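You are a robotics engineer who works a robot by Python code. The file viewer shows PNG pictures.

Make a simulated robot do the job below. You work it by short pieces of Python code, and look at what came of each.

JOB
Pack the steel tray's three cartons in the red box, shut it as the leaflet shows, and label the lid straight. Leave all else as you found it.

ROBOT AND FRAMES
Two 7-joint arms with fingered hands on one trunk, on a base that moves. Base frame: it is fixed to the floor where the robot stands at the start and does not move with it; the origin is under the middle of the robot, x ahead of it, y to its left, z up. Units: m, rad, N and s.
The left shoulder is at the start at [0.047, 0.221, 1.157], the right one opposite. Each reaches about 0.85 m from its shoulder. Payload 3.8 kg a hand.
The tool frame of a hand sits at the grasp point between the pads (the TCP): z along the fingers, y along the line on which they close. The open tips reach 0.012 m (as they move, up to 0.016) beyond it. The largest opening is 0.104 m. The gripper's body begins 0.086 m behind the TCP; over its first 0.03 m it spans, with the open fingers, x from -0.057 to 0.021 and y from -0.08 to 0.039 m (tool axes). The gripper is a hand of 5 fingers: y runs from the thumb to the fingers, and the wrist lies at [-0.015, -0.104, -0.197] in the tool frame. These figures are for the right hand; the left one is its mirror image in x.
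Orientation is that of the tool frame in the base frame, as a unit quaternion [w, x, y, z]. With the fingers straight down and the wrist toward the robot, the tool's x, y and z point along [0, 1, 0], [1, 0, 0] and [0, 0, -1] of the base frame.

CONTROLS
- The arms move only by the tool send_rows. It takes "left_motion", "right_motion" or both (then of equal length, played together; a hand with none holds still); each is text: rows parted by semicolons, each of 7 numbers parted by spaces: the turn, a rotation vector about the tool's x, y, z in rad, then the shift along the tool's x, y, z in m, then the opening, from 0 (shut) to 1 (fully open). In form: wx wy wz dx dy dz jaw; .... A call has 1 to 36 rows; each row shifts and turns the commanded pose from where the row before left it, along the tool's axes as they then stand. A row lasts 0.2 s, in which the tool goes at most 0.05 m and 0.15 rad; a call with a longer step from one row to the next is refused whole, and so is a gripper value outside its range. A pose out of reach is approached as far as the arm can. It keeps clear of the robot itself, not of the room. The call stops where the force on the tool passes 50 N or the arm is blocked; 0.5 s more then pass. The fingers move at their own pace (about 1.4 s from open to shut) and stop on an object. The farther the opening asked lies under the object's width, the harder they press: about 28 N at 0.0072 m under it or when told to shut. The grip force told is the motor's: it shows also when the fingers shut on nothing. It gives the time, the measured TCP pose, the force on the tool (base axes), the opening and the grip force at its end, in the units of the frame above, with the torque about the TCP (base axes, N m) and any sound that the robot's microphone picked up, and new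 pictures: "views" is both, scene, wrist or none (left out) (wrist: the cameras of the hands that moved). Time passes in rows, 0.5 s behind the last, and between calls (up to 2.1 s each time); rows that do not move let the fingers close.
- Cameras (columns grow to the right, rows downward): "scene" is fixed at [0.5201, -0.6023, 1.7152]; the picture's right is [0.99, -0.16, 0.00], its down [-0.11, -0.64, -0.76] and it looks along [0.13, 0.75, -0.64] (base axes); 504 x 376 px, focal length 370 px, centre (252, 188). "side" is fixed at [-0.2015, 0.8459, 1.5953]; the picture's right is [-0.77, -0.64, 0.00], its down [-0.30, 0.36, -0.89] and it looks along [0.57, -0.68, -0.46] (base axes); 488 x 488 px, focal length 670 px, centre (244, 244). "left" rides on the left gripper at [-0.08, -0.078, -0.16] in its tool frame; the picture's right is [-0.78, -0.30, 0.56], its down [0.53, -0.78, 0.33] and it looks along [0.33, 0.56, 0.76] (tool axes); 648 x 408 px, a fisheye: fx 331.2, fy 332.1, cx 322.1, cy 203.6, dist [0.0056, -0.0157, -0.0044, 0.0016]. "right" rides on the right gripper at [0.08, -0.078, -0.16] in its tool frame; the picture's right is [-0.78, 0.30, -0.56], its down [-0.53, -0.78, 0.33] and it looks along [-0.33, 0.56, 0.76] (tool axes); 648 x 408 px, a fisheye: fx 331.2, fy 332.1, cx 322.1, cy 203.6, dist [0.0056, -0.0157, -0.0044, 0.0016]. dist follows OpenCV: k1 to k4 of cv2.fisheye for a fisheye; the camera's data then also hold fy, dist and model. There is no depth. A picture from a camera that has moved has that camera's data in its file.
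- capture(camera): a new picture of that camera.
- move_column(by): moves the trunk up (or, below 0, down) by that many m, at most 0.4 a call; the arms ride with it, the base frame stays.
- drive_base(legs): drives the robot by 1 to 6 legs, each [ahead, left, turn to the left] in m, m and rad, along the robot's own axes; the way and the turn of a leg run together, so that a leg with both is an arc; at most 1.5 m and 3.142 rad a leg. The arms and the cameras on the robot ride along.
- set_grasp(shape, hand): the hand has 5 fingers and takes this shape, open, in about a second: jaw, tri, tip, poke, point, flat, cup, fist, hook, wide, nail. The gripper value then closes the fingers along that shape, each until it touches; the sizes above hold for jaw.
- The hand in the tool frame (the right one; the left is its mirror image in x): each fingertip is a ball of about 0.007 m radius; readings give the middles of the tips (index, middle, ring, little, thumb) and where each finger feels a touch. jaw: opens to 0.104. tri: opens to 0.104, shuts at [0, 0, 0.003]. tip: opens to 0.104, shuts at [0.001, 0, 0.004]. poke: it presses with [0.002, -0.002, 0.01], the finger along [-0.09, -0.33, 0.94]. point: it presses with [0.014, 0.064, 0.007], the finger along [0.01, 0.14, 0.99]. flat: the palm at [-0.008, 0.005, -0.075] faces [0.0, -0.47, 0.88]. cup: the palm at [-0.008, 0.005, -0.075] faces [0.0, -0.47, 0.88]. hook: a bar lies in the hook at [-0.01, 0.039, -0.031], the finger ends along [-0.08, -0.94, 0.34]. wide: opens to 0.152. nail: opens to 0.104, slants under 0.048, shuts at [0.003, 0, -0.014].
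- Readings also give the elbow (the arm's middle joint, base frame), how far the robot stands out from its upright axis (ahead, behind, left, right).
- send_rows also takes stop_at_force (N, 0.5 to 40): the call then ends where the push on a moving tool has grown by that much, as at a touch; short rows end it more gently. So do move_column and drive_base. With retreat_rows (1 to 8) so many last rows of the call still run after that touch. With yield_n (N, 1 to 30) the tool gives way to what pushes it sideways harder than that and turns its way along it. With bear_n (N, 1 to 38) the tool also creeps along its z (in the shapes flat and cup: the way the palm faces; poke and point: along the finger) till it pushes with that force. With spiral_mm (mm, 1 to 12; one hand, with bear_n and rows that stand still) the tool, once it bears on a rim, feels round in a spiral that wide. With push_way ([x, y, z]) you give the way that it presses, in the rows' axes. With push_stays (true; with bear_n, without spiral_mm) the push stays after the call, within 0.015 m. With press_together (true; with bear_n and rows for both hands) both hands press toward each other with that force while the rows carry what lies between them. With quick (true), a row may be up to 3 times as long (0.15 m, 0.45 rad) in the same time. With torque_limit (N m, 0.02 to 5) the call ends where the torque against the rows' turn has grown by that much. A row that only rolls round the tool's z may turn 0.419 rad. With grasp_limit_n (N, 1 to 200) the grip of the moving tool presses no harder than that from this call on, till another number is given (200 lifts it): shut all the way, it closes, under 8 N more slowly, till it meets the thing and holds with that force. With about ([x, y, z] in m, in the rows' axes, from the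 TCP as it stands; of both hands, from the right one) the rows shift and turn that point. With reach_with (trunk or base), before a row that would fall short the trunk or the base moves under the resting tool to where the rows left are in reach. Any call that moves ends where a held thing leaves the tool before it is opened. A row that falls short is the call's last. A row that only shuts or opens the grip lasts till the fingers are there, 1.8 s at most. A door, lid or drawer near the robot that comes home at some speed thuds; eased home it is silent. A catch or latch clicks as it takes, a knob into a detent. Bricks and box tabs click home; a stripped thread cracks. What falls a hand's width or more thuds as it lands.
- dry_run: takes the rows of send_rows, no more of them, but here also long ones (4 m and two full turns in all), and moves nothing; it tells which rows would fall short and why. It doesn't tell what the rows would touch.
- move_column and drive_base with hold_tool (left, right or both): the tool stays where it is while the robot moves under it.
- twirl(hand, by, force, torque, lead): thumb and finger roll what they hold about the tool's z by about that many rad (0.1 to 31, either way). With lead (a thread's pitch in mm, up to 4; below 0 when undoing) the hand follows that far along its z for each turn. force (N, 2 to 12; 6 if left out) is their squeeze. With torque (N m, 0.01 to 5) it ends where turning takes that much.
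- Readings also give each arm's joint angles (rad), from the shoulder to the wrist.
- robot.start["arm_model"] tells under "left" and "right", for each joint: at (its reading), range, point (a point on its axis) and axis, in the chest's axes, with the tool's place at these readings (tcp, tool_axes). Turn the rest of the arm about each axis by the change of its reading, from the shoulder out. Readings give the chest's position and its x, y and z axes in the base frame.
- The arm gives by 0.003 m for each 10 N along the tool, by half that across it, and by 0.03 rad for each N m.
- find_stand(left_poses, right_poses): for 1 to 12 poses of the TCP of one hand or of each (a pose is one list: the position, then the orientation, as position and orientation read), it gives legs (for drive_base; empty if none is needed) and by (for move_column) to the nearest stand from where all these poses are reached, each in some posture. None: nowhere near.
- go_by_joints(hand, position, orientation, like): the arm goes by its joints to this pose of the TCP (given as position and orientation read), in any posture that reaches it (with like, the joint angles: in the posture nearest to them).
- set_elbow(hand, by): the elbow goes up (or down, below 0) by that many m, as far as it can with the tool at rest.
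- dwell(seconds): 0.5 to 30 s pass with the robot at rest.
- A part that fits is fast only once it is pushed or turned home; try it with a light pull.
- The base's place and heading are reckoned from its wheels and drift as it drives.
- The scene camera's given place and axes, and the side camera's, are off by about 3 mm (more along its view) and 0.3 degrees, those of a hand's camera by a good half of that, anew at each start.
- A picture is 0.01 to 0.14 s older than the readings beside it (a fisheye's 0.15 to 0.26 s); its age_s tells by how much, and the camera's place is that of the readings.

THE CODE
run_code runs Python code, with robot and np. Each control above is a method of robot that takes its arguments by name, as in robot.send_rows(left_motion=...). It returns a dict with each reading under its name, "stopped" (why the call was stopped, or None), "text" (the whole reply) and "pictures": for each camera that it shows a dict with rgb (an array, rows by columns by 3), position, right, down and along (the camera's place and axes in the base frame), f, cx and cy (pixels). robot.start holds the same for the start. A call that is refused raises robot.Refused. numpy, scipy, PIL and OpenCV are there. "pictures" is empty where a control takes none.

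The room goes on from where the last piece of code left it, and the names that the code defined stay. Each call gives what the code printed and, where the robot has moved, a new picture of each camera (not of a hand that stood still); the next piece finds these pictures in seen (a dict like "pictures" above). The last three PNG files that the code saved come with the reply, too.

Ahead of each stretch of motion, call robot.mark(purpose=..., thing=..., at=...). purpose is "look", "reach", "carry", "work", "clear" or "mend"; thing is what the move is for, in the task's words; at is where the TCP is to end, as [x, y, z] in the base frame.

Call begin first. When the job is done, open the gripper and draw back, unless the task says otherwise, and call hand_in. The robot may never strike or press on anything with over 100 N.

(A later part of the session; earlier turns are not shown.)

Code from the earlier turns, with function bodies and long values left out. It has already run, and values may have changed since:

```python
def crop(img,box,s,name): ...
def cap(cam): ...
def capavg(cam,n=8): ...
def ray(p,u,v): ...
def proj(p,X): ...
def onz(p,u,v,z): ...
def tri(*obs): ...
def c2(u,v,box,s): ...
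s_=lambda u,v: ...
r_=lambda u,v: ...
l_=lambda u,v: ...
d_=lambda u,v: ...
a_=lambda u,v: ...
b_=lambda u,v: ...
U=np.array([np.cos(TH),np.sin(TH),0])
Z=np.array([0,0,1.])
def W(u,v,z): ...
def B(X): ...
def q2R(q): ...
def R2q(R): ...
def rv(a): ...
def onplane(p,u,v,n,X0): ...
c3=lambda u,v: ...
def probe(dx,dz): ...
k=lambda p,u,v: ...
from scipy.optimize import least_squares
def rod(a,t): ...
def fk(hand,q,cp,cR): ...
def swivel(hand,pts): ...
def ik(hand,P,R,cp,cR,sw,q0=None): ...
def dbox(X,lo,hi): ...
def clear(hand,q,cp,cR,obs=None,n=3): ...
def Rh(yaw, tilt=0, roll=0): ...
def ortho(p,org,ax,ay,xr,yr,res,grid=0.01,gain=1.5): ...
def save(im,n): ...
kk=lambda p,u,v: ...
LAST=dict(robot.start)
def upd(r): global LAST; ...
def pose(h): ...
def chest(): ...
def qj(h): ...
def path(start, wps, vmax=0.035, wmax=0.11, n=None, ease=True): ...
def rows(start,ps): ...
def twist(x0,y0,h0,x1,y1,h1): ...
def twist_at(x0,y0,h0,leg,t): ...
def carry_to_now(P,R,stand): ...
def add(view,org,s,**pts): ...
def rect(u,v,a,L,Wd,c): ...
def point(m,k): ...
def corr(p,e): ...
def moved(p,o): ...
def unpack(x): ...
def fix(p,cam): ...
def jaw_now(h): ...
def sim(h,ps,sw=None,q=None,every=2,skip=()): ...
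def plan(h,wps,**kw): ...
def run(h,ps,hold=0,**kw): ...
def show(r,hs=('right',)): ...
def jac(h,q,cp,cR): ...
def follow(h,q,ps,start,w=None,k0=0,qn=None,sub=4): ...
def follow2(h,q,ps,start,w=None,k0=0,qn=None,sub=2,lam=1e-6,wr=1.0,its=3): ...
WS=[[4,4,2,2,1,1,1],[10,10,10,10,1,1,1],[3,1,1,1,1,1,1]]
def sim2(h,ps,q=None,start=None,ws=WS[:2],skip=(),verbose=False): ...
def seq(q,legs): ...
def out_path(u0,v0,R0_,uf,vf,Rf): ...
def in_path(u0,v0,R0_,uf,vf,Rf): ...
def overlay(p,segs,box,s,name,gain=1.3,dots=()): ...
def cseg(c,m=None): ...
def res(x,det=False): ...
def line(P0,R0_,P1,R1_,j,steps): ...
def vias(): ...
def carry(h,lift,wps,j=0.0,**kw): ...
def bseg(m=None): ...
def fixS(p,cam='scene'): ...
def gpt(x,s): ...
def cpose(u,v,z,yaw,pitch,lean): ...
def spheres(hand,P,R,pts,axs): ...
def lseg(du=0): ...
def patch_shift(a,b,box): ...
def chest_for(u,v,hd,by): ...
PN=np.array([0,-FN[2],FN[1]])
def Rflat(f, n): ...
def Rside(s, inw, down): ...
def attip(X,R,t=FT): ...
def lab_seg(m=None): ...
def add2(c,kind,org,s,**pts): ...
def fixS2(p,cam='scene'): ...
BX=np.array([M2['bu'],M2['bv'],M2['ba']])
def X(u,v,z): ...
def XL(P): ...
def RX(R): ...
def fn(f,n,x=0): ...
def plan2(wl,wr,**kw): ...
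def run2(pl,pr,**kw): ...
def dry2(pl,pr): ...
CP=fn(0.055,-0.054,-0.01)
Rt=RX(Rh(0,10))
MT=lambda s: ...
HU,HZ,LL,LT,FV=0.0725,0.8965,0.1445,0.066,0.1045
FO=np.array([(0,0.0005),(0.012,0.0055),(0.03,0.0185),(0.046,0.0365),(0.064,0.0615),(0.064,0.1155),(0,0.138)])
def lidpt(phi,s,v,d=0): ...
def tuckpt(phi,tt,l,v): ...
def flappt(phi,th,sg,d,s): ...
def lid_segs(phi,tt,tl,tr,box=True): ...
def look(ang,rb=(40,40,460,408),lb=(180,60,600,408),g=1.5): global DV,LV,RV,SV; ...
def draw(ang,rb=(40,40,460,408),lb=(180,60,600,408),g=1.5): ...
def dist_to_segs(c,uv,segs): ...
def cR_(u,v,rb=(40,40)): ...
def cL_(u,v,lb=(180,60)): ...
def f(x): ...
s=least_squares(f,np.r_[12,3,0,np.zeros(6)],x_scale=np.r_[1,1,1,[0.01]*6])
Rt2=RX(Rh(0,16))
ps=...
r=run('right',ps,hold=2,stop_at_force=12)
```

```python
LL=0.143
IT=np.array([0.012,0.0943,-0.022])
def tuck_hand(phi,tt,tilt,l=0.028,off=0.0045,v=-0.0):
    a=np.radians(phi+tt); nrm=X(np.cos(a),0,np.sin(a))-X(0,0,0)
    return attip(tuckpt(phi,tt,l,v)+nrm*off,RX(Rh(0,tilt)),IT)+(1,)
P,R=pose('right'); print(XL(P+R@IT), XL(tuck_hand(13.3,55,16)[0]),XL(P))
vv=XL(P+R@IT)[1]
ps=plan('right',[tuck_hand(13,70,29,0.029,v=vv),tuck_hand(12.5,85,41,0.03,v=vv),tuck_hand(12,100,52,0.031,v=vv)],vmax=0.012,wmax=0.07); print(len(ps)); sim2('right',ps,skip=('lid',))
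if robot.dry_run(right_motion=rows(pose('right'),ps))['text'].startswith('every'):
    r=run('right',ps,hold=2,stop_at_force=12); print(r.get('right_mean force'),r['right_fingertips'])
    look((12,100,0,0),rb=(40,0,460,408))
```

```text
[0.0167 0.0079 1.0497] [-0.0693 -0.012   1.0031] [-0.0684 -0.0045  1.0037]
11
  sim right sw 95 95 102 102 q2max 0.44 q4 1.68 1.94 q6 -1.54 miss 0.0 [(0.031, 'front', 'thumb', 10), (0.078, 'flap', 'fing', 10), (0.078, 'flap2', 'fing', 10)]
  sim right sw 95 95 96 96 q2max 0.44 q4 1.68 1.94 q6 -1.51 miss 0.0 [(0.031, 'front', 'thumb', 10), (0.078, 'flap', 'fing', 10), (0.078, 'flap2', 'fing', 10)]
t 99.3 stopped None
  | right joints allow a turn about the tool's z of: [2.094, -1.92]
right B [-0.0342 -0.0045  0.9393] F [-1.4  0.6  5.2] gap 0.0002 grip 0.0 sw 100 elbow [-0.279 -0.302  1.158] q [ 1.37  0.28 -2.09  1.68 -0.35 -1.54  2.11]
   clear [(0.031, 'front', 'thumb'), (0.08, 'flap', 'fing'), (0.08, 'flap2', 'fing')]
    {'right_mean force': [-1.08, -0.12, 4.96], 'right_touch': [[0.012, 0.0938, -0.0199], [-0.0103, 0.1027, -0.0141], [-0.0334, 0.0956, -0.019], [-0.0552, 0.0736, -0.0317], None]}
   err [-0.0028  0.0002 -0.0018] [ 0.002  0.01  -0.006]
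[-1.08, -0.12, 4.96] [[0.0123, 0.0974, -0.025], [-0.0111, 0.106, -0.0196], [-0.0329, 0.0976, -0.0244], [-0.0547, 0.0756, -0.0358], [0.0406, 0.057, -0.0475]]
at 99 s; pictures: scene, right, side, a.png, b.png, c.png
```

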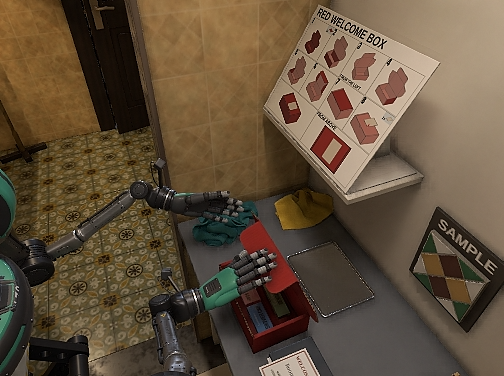

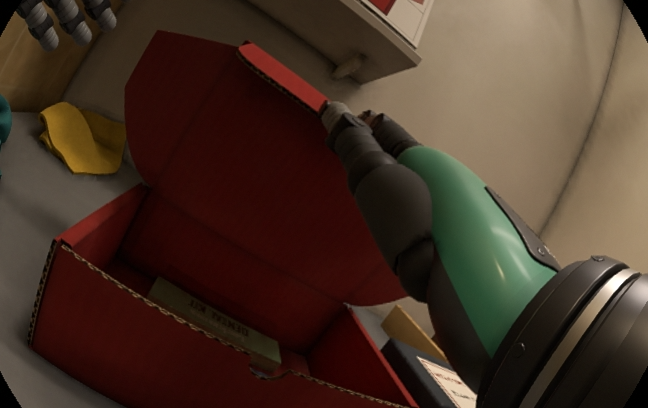

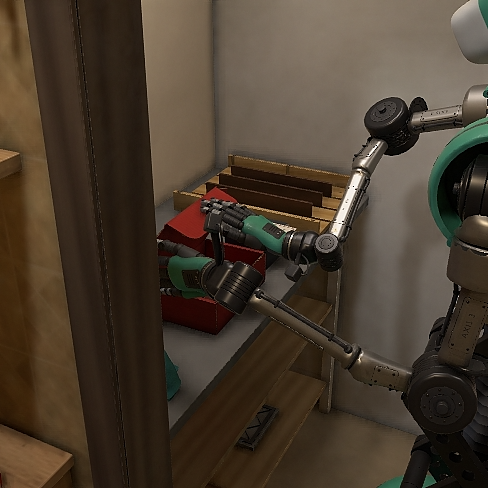

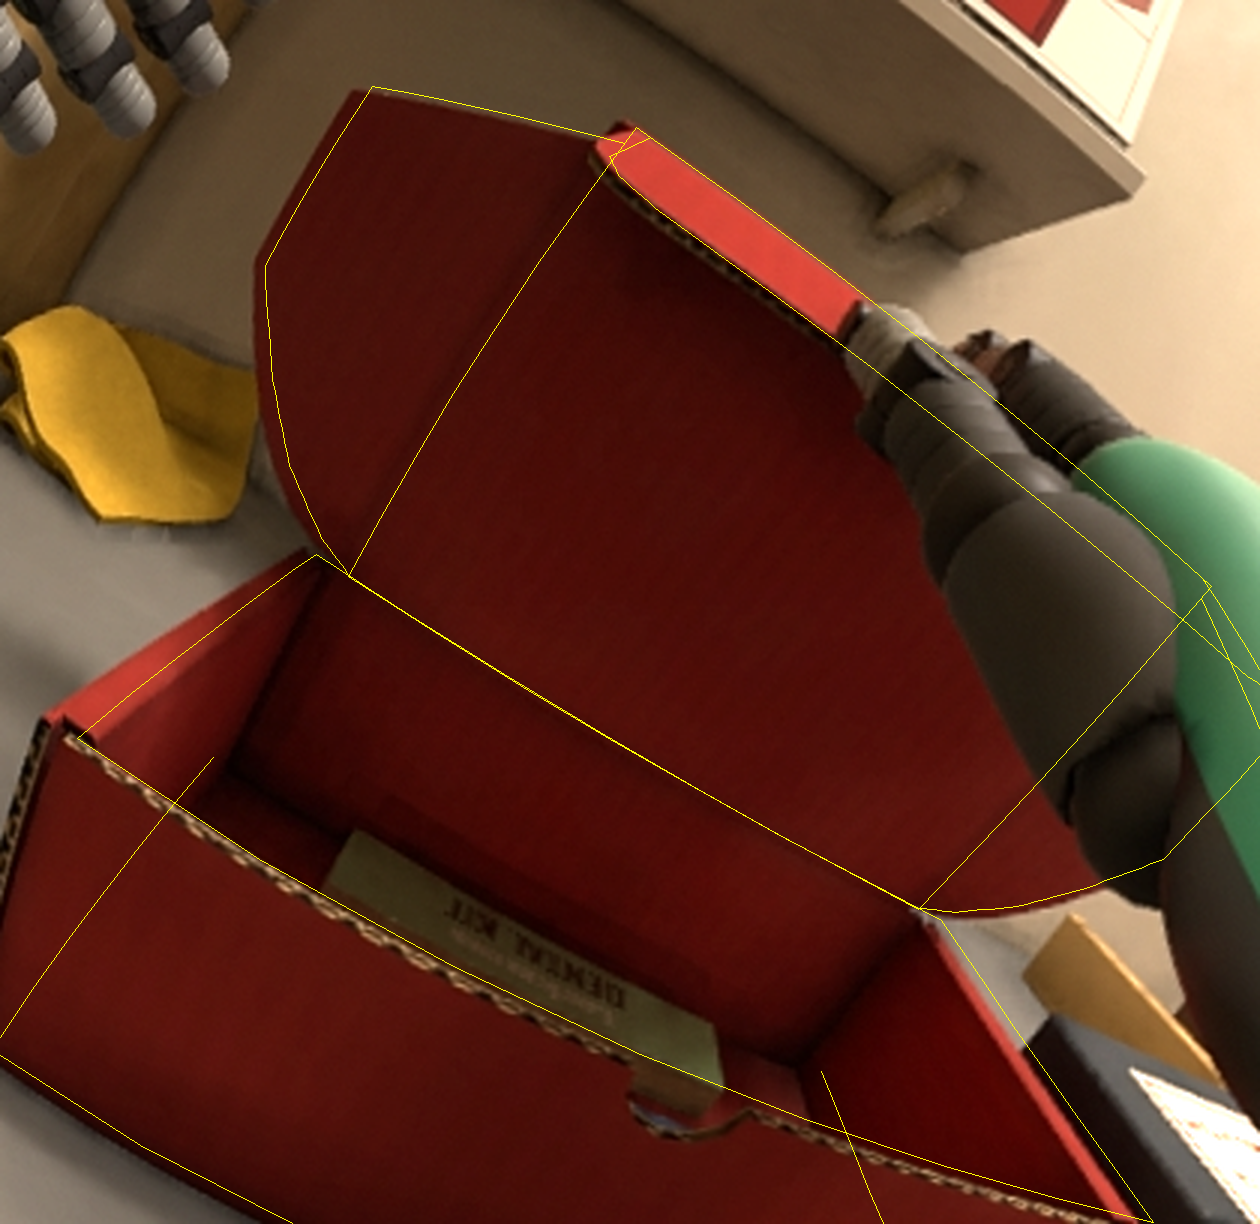

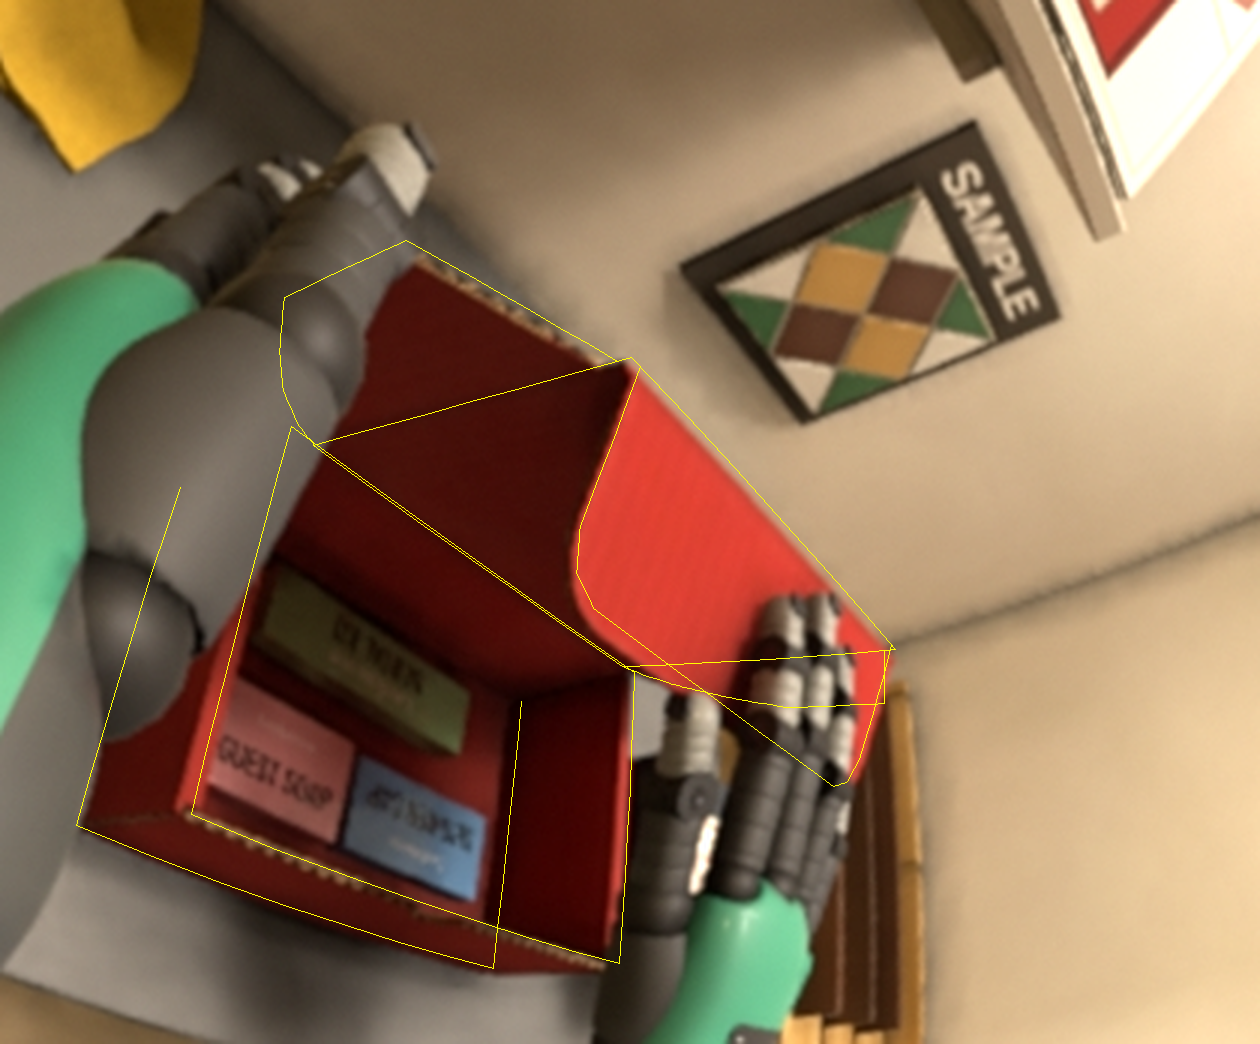

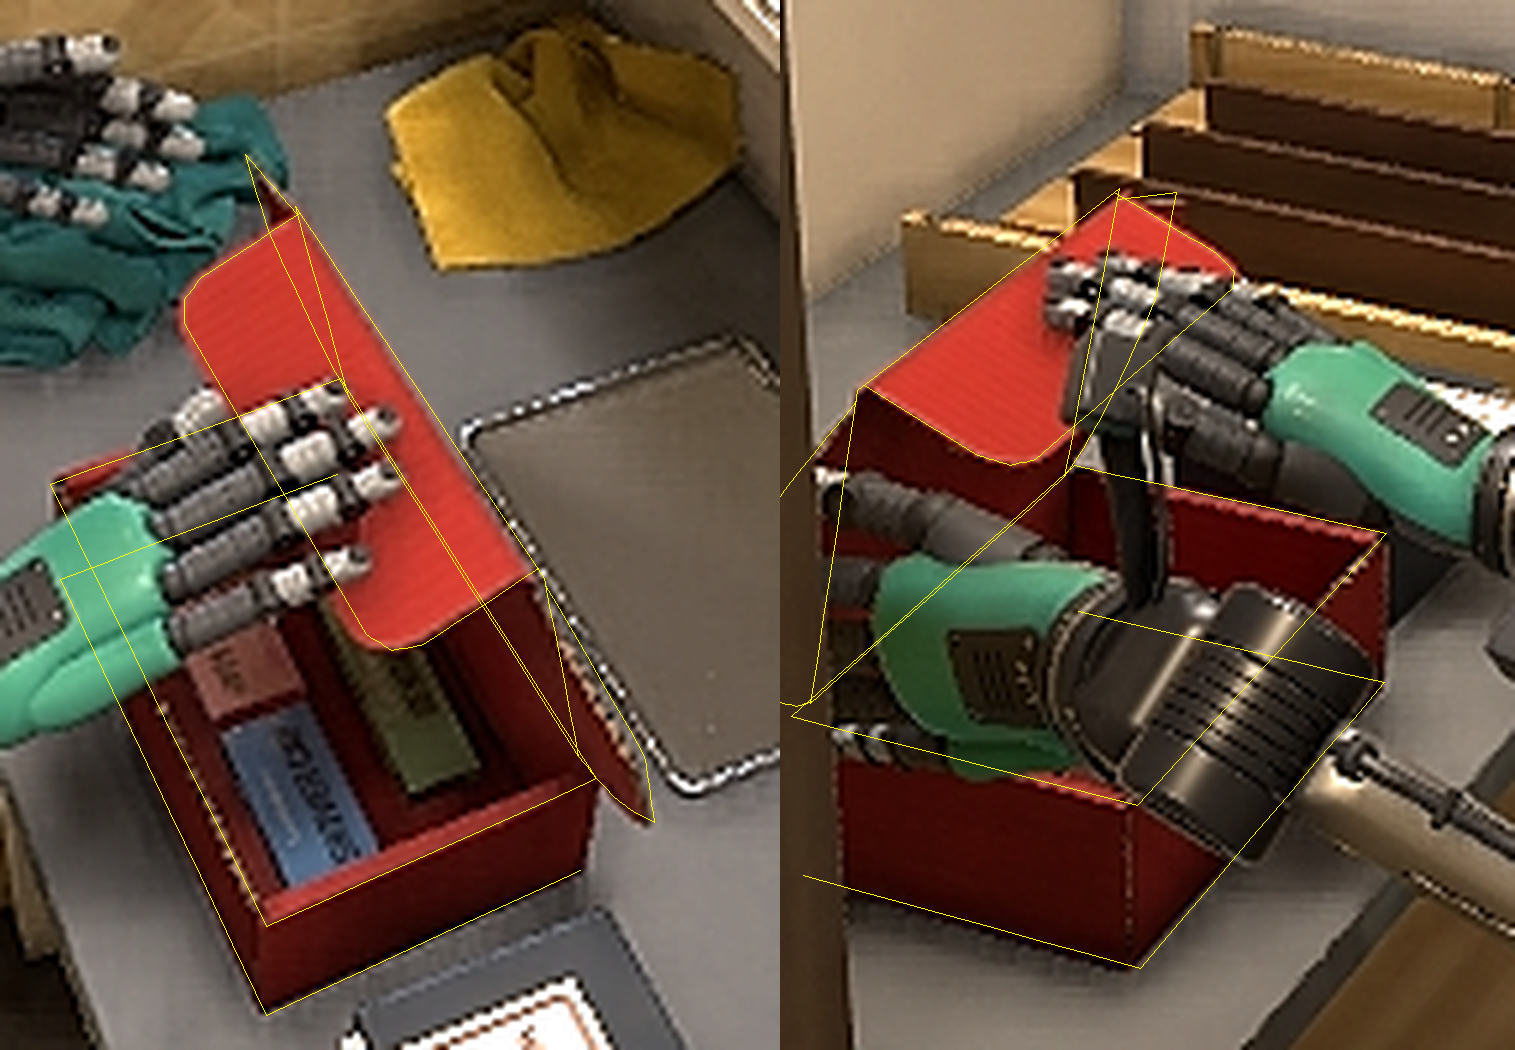

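```python
P,R=pose('right')
Pr_,Rr_=attip(X(0.03,-0.205,1.0),RX(Rside(-1,10,25)),MT(-1))
wr=[(P+Z*0.03-U*0.008,RX(Rh(0,45)),1),attip(X(-0.035,-0.07,1.095),RX(Rflat([1,0.03,0.05],[0,0.45,-1])),MT(-1))+(1,),attip(X(-0.015,-0.18,1.05),RX(Rflat([1,0.1,-0.25],[-0.15,1,-0.45])),MT(-1))+(1,),(Pr_,Rr_,1)]
ps=plan('right',wr,vmax=0.03,wmax=0.12); print(len(ps)); sim2('right',ps,skip=('lid',))
for (p,r_,j),q in zip(ps,follow2('right',qj('right'),ps,pose('right'),w=WS[0])): print(XL(p+r_@MT(-1)).round(3),XL(p+r_@np.array([0.047,0.053,-0.045])).round(3),q.round(2))
print(robot.dry_run(right_motion=rows(pose('right'),ps))['text'])
```

```text
17
  sim right sw 99 95 100 99 q2max 1.3 q4 1.77 2.36 q6 -1.52 miss 0.001 [(0.051, 'front', 'thumb', 0), (0.076, 'flap', 'fing', 16), (0.08, 'flap2', 'fing', 0)]
  sim right sw 100 98 101 100 q2max 1.29 q4 1.77 2.36 q6 -1.52 miss 0.005 [(0.051, 'front', 'thumb', 0), (0.076, 'flap', 'fing', 16), (0.08, 'flap2', 'fing', 0)]
[ 0.017 -0.003  1.043] [-0.033  0.044  1.027] [ 1.41  0.33 -2.05  1.77 -0.26 -1.52  2.04]
[ 0.014 -0.006  1.061] [-0.038  0.041  1.051] [ 1.47  0.39 -1.99  1.89 -0.14 -1.49  1.98]
[ 0.    -0.018  1.076] [-0.053  0.028  1.073] [ 1.51  0.49 -1.95  2.03 -0.07 -1.45  2.  ]
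[-0.018 -0.036  1.089] [-0.072  0.008  1.094] [ 1.55  0.62 -1.93  2.17 -0.04 -1.39  2.06]
[-0.032 -0.057  1.095] [-0.086 -0.014  1.108] [ 1.57  0.74 -1.93  2.27 -0.02 -1.31  2.14]
[-0.035 -0.076  1.094] [-0.089 -0.036  1.114] [ 1.59  0.85 -1.93  2.32 -0.01 -1.2   2.21]
[-0.034 -0.095  1.09 ] [-0.088 -0.058  1.117] [ 1.6   0.95 -1.93  2.35  0.01 -1.08  2.28]
[-0.033 -0.115  1.084] [-0.085 -0.081  1.118] [ 1.6   1.05 -1.94  2.36  0.02 -0.95  2.35]
[-0.03  -0.134  1.078] [-0.08  -0.104  1.117] [ 1.61  1.14 -1.94  2.35  0.02 -0.82  2.42]
[-0.027 -0.151  1.071] [-0.075 -0.125  1.116] [ 1.61  1.21 -1.95  2.33  0.02 -0.69  2.5 ]
[-0.023 -0.166  1.063] [-0.068 -0.145  1.112] [ 1.6   1.27 -1.95  2.3   0.02 -0.56  2.59]
[-0.017 -0.177  1.054] [-0.06  -0.161  1.107] [ 1.59  1.3  -1.94  2.26  0.02 -0.46  2.68]
[-0.011 -0.184  1.044] [-0.051 -0.174  1.101] [ 1.58  1.3  -1.94  2.21  0.02 -0.36  2.79]
[-0.    -0.192  1.031] [-0.036 -0.187  1.092] [ 1.56  1.29 -1.93  2.14  0.02 -0.28  2.9 ]
[ 0.013 -0.199  1.018] [-0.019 -0.199  1.08 ] [ 1.54  1.27 -1.91  2.07  0.02 -0.2   3.  ]
[ 0.024 -0.203  1.006] [-0.005 -0.208  1.07 ] [ 1.49  1.24 -1.86  2.    0.09 -0.14  3.  ]
[ 0.03  -0.205  1.   ] [ 0.003 -0.211  1.065] [ 1.46  1.23 -1.83  1.96  0.15 -0.11  3.  ]
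every row is in reach
right fingertips at the last pose, as now bent (base frame): [[0.724, -0.245, 1.01], [0.724, -0.244, 0.985], [0.708, -0.253, 0.969], [0.678, -0.266, 0.96], [0.698, -0.259, 1.055]]
at 99 s; pictures: scene, side
```

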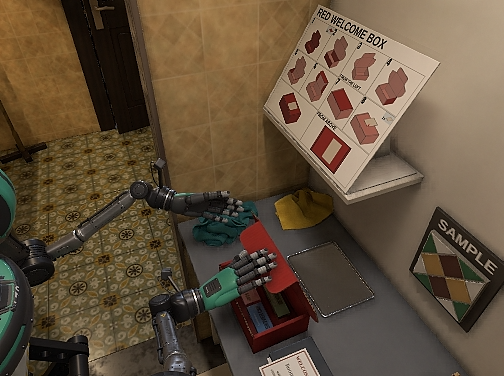

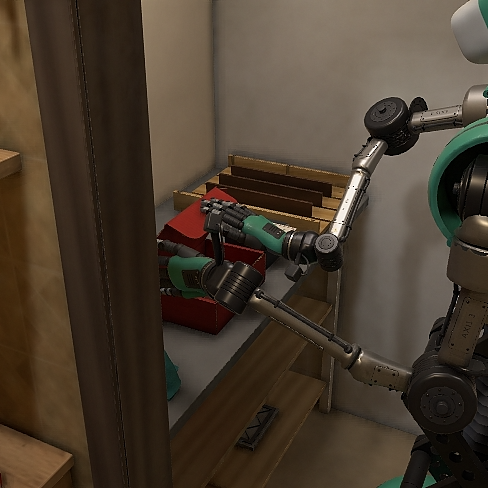

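```python
P,R=pose('right')
ps=plan('right',[(P+Z*0.025-U*0.006,RX(Rh(0,46)),1),attip(X(-0.04,-0.03,1.095),RX(Rh(0,36)),MT(-1))+(1,)],vmax=0.02)
robot.mark(purpose='clear',thing='front flap of the lid',at=ps[-1][0].tolist())
r=run('right',ps)
qt,*e=ik('right',Pr_,Rr_,*chest(),np.radians(30),[0.3,0.5,-0.2,1.8,1.1,-0.8,1.1]); print(qt.round(2),np.round(e,3)); q=qj('right')
for t in np.linspace(0,1,9):
    p,r_=fk('right',q+(qt-q)*t,*chest())[:2]; print([XL(p+r_@np.array(tt)).round(3).tolist() for tt in (LAST['right_fingertips'][i] for i in (1,3,4))],clear('right',q+(qt-q)*t,*chest(),n=1))
look((3,80,0,0),rb=(40,0,460,408))
```

```text
t 101.4 stopped None
  | right joints allow a turn about the tool's z of: [1.047, -1.571]
right B [-0.1086 -0.0331  1.0196] F [ 0.1  1.1 -0.1] gap 0.0961 grip 0.0 sw 97 elbow [-0.289 -0.367  1.221] q [ 1.59  0.53 -1.95  2.21  0.05 -1.6   1.89]
   clear [(0.138, 'lid', 'fing'), (0.139, 'front', 'thumb'), (0.144, 'flap2', 'fing')]
   err [ 0.0024 -0.0005 -0.0023] [0.002 0.    0.005]
[ 0.15  0.48 -0.05  1.98  1.03 -0.91  1.28] [0. 0. 0.]
[[-0.03, -0.041, 1.098], [-0.064, -0.084, 1.093], [-0.087, 0.011, 1.092]] [(0.138, 'lid', 'fing')]
[[-0.033, -0.007, 1.072], [-0.066, -0.051, 1.067], [-0.09, 0.042, 1.084]] [(0.14, 'front', 'fing')]
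[[-0.033, 0.018, 1.056], [-0.067, -0.026, 1.049], [-0.089, 0.062, 1.085]] [(0.135, 'front', 'fing')]
[[-0.03, 0.03, 1.046], [-0.063, -0.013, 1.037], [-0.081, 0.066, 1.091]] [(0.135, 'front', 'fing')]
[[-0.02, 0.026, 1.041], [-0.055, -0.014, 1.028], [-0.064, 0.053, 1.098]] [(0.133, 'lid', 'fing')]
[[-0.004, 0.002, 1.036], [-0.043, -0.034, 1.018], [-0.042, 0.018, 1.101]] [(0.115, 'lid', 'fing')]
[[0.014, -0.045, 1.027], [-0.028, -0.074, 1.006], [-0.018, -0.039, 1.096]] [(0.094, 'flap2', 'fing')]
[[0.029, -0.116, 1.01], [-0.017, -0.135, 0.987], [-0.0, -0.118, 1.081]] [(0.075, 'flap2', 'fing')]
[[0.032, -0.209, 0.987], [-0.017, -0.217, 0.963], [0.003, -0.216, 1.058]] [(0.076, 'flap', 'fing')]
at 101 s; pictures: scene, right, side, a.png, b.png, c.png
```

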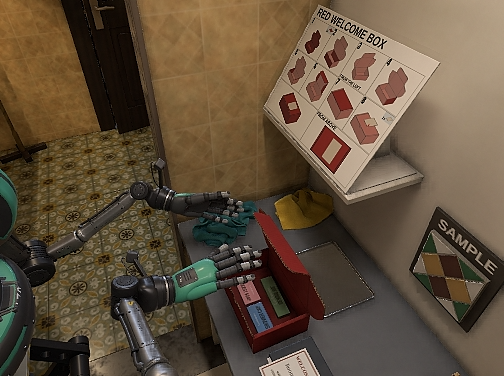

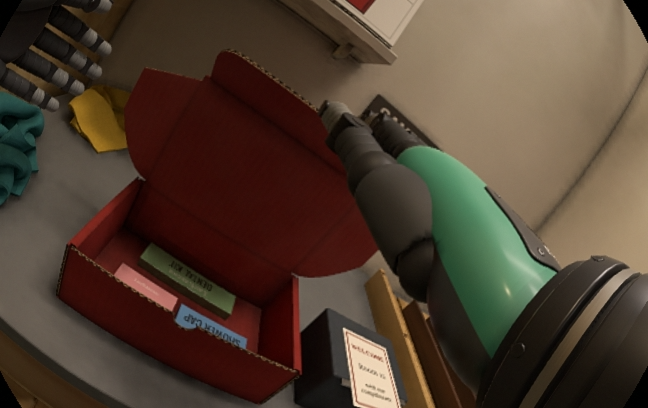

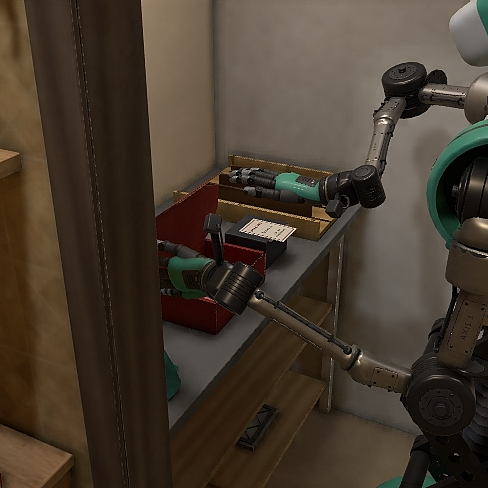

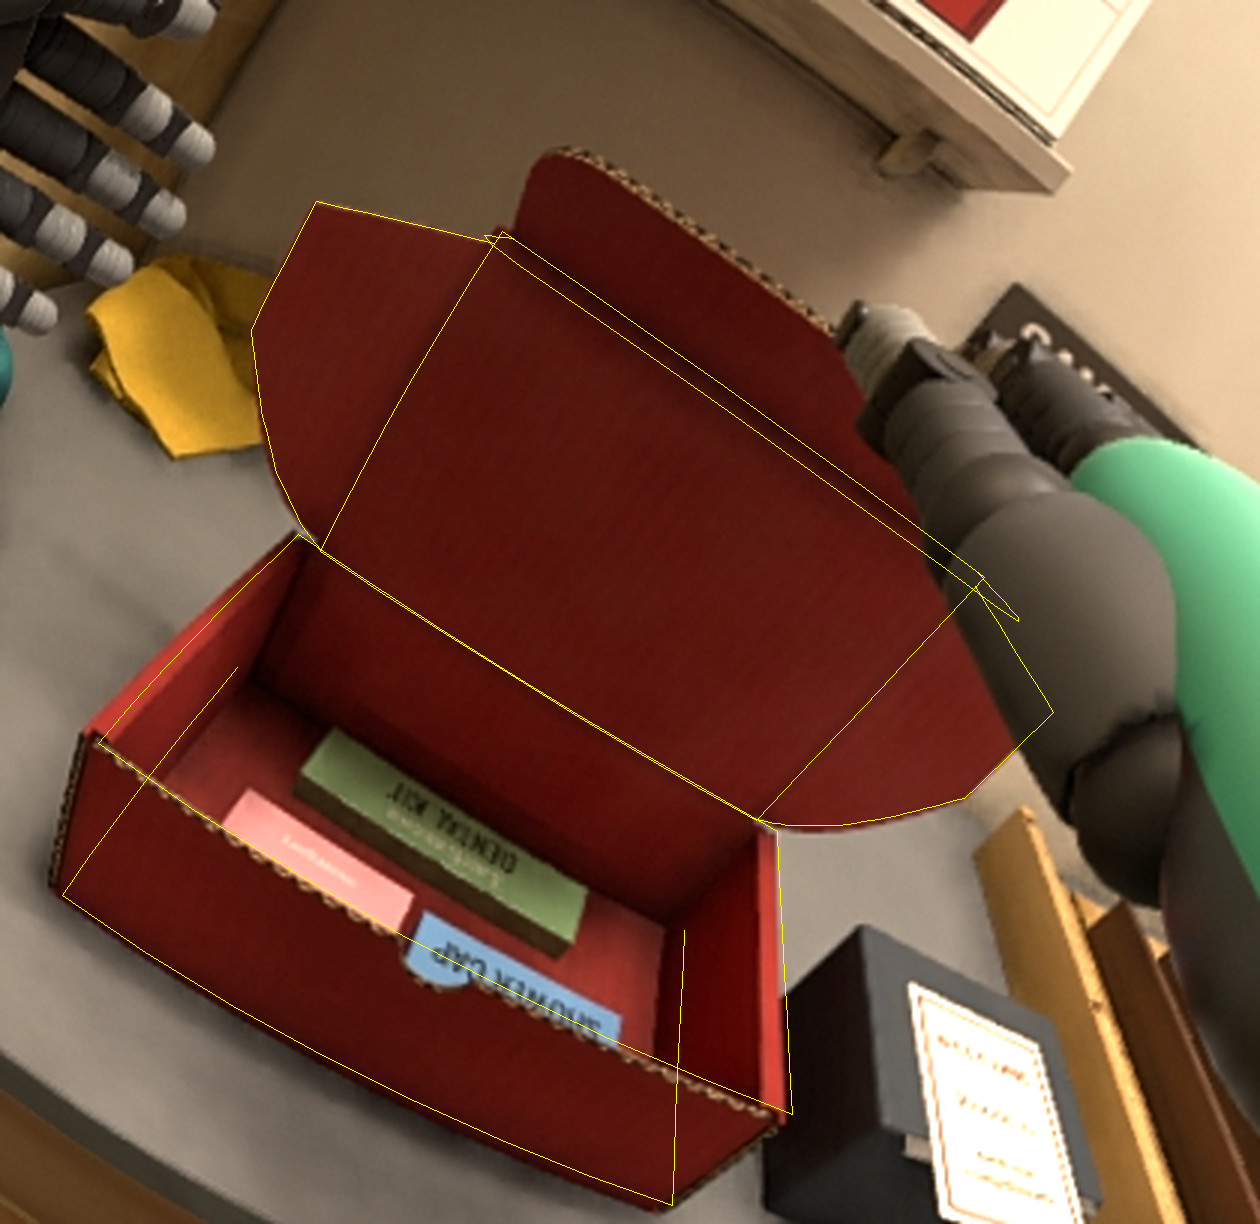

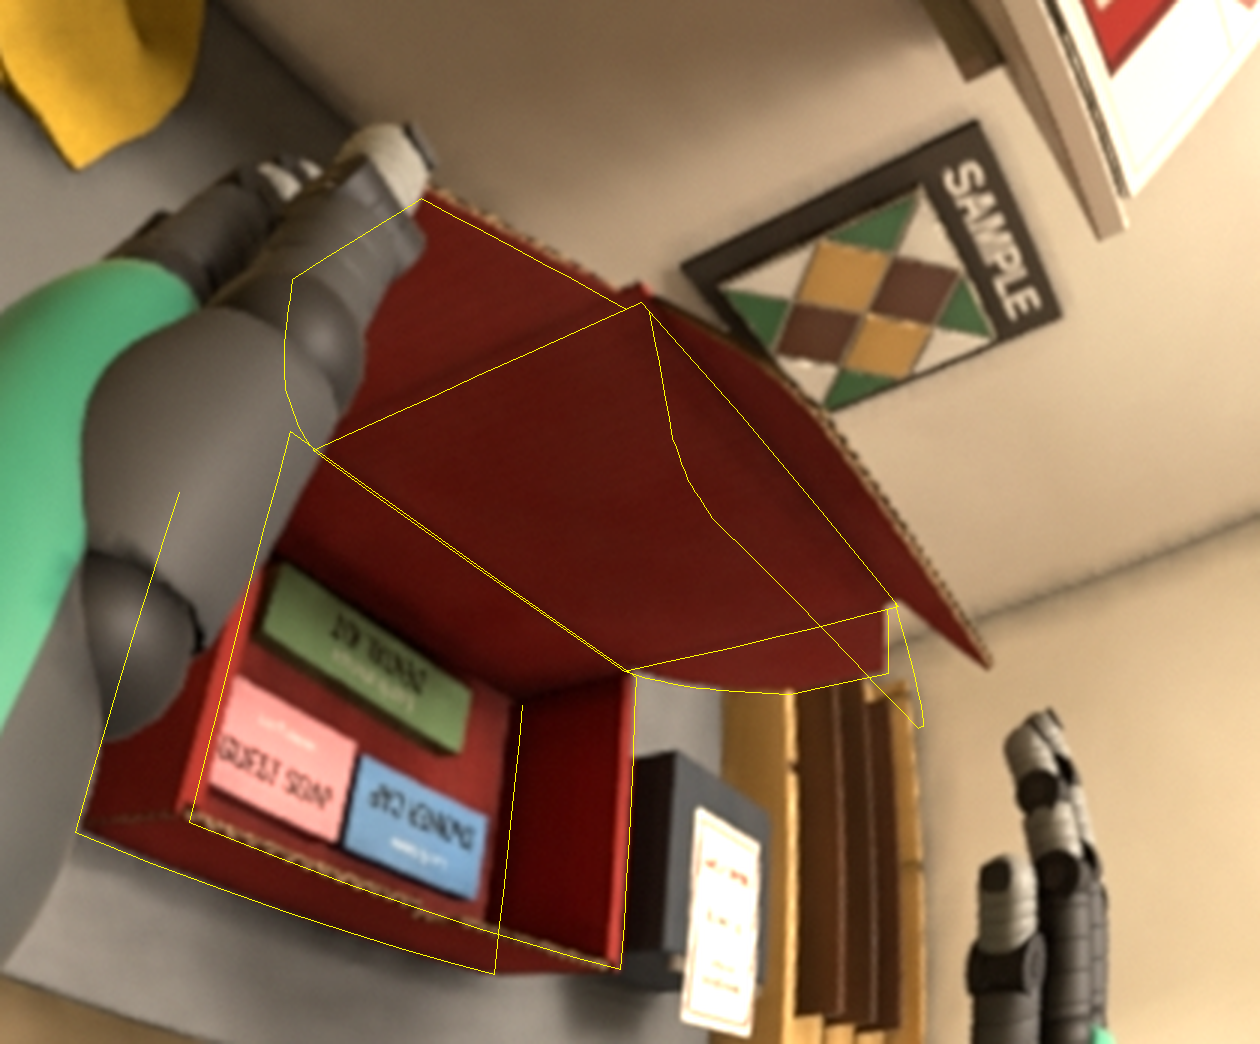

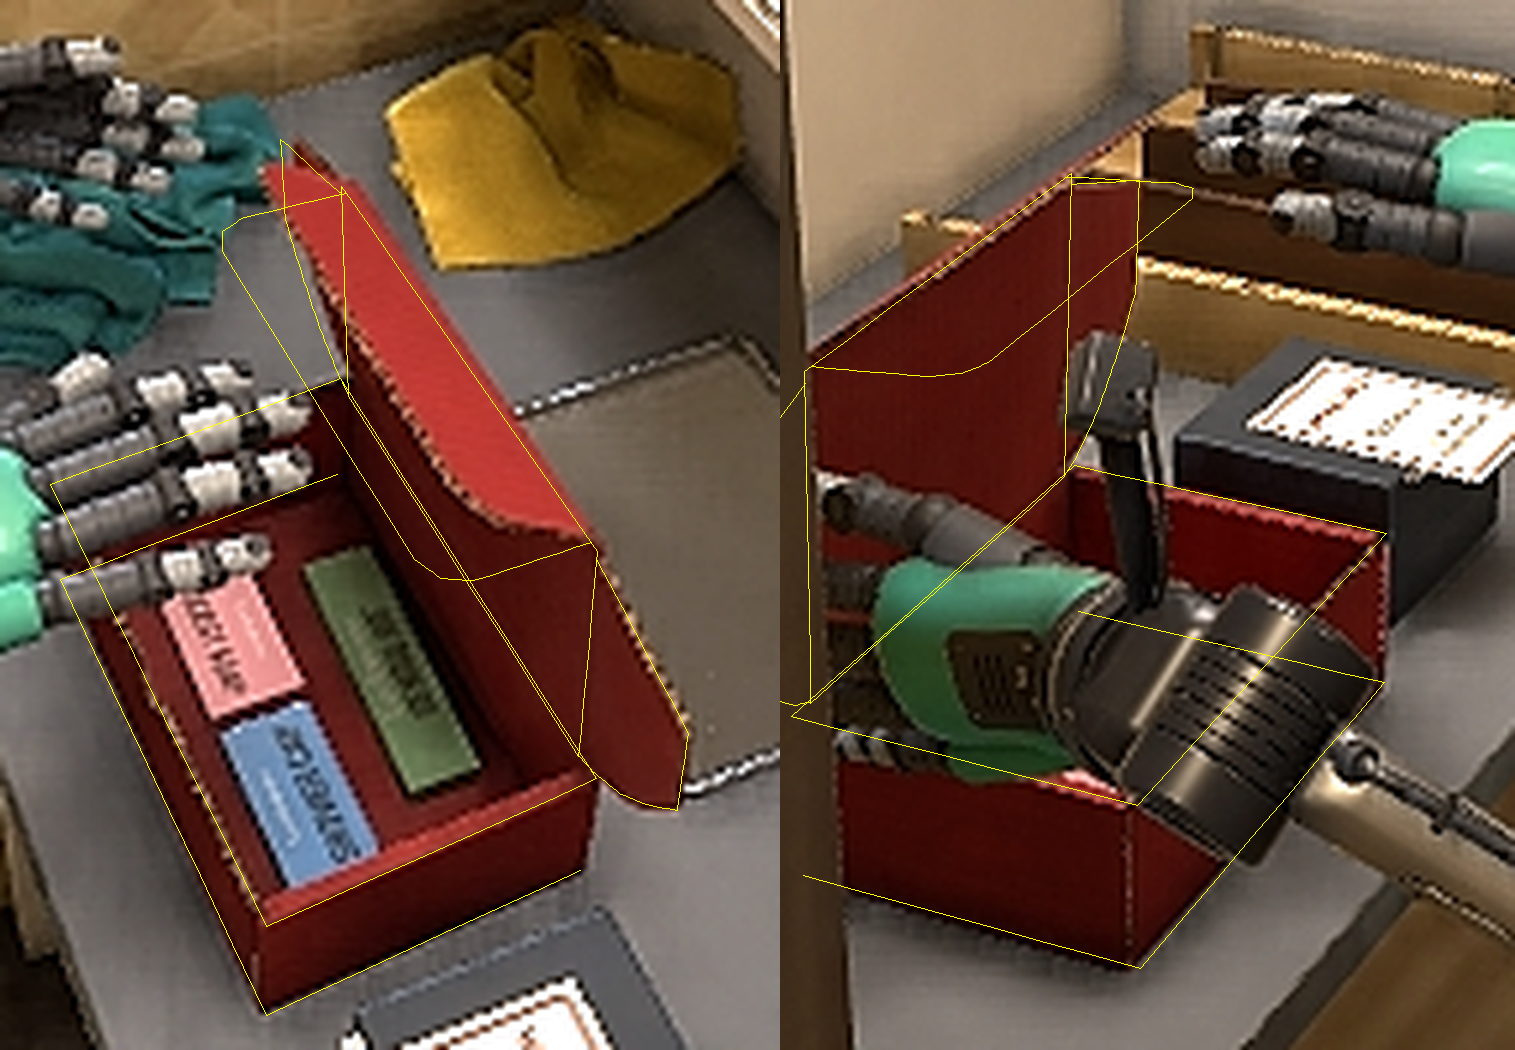

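```python
BX=BX+np.array([-0.0015,0.001,0])
MTC=np.array([-0.0101,0.1023,-0.0159])
def mir(t,h): return np.array(t)*([-1,1,1] if h=='left' else [1,1,1])
def dirX(u,v,z): return X(u,v,z)-X(0,0,0)
def holder(h,v,dz=0,du=0,tilt=14):
    a=np.radians(76); pt=tuckpt(5,71,0.006,v)+dirX(np.cos(a),0,np.sin(a))*0.0085+dirX(du,0,dz)
    return attip(pt,RX(Rh(0,tilt)),mir(MTC,h))+(1,)
RL=RX(Rside(1,20,8)); CE_=lambda h:mir(fn(0.056,-0.057,0.0),h)
def edgepose(h,phi,th,off,R,s=0.081):
    sg=1 if h=='left' else -1
    return attip(flappt(phi,th,sg,0.064,s)-(R@PN)*off,R,CE_(h))+(1,)
wr=[holder('right',0.01,0.058,0.012),holder('right',0.01,0.036,0.016)]
wl=[edgepose('left',5,-2,0.014,RL)]
pl,pr=plan2(wl,wr,vmax=0.03,wmax=0.1); sim2('left',pl); sim2('right',pr,skip=('lid',))
P,R=wl[0][:2]; print([XL(P+R@np.array(t)).round(3).tolist() for t in LAST['left_fingertips']])
robot.mark(purpose='reach',thing='left side flap of the lid',at=wl[0][0].tolist())
if dry2(pl,pr):
    r=run2(pl,pr)
    ps=plan('right',[holder('right',0.01,0.02,0.008),holder('right',0.01,0.004,0.001),holder('right',0.01,-0.012,0)],vmax=0.006)
    r=run('right',ps,stop_at_force=8)
    look((5,71,0,0),rb=(40,0,460,408),lb=(180,0,600,408))
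```

```text
sim left sw 13 11 13 11 q2max 0.21 q4 1.5 1.94 q6 -0.98 miss 0.0 [(0.019, 'wallL', 'wrist', 5), (0.023, 'flap', 'fing', 5), (0.049, 'flap2', 'fing', 5)]
  sim left sw 13 11 13 11 q2max 0.21 q4 1.5 1.94 q6 -0.98 miss 0.0 [(0.019, 'wallL', 'wrist', 5), (0.023, 'flap', 'fing', 5), (0.049, 'flap2', 'fing', 5)]
  sim right sw 96 94 96 94 q2max 0.51 q4 1.72 2.14 q6 -1.53 miss 0.0 [(0.065, 'flap2', 'fing', 5), (0.077, 'flap', 'fing', 5), (0.153, 'front', 'thumb', 0)]
  sim right sw 98 98 99 99 q2max 0.5 q4 1.72 2.14 q6 -1.53 miss 0.0 [(0.065, 'flap2', 'fing', 5), (0.077, 'flap', 'fing', 5), (0.153, 'front', 'thumb', 0)]
[[0.093, 0.185, 0.987], [0.1, 0.182, 0.962], [0.089, 0.186, 0.942], [0.061, 0.193, 0.925], [0.056, 0.2, 1.02]]
every row is in reach
t 103.1 stopped None
  | left joints allow a turn about the tool's z of: [1.222, -2.269]
  | right joints allow a turn about the tool's z of: [1.92, -2.618]
left B [-0.0078  0.1489  0.984 ] F [-1.  -0.8  0. ] gap 0.0 grip 0.0 sw 14 elbow [-0.467  0.273  0.975] q [ 0.27  0.24  0.12  1.48  1.52 -0.95  0.34]
   clear [(0.019, 'wallL', 'wrist'), (0.023, 'flap', 'fing'), (0.049, 'flap2', 'fing')]
right B [-0.0282  0.0205  1.0441] F [0.2 0.7 0. ] gap 0.0961 grip 0.1 sw 95 elbow [-0.267 -0.314  1.245] q [ 1.64  0.34 -1.68  1.7   0.68 -1.33  1.51]
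   clear [(0.038, 'lid', 'fing'), (0.064, 'flap2', 'fing'), (0.076, 'flap', 'fing')]
   err [array([-0.0005,  0.0009, -0.0012]), array([ 0.0001, -0.    , -0.0004])]
t 105.8 stopped None
  | right joints allow a turn about the tool's z of: [2.094, -1.047]
right B [-0.0439  0.0197  0.9999] F [-0.2  0.4  4.2] gap 0.0 grip 0.1 sw 94 elbow [-0.272 -0.313  1.226] q [ 1.56  0.34 -1.74  1.75  0.55 -1.33  1.6 ]
   clear [(0.058, 'lid', 'fing'), (0.059, 'flap2', 'fing'), (0.063, 'flap', 'fing')]
    {'right_touch': [[0.0122, 0.0956, -0.0209], [-0.011, 0.1044, -0.0158], [-0.0322, 0.096, -0.0195], None, [0.0409, 0.0556, -0.0401]]}
   err [ 0.0003 -0.0005  0.0034] [ 0.003 -0.017  0.001]
at 106 s; pictures: scene, right, left, side, a.png, b.png, c.png
```

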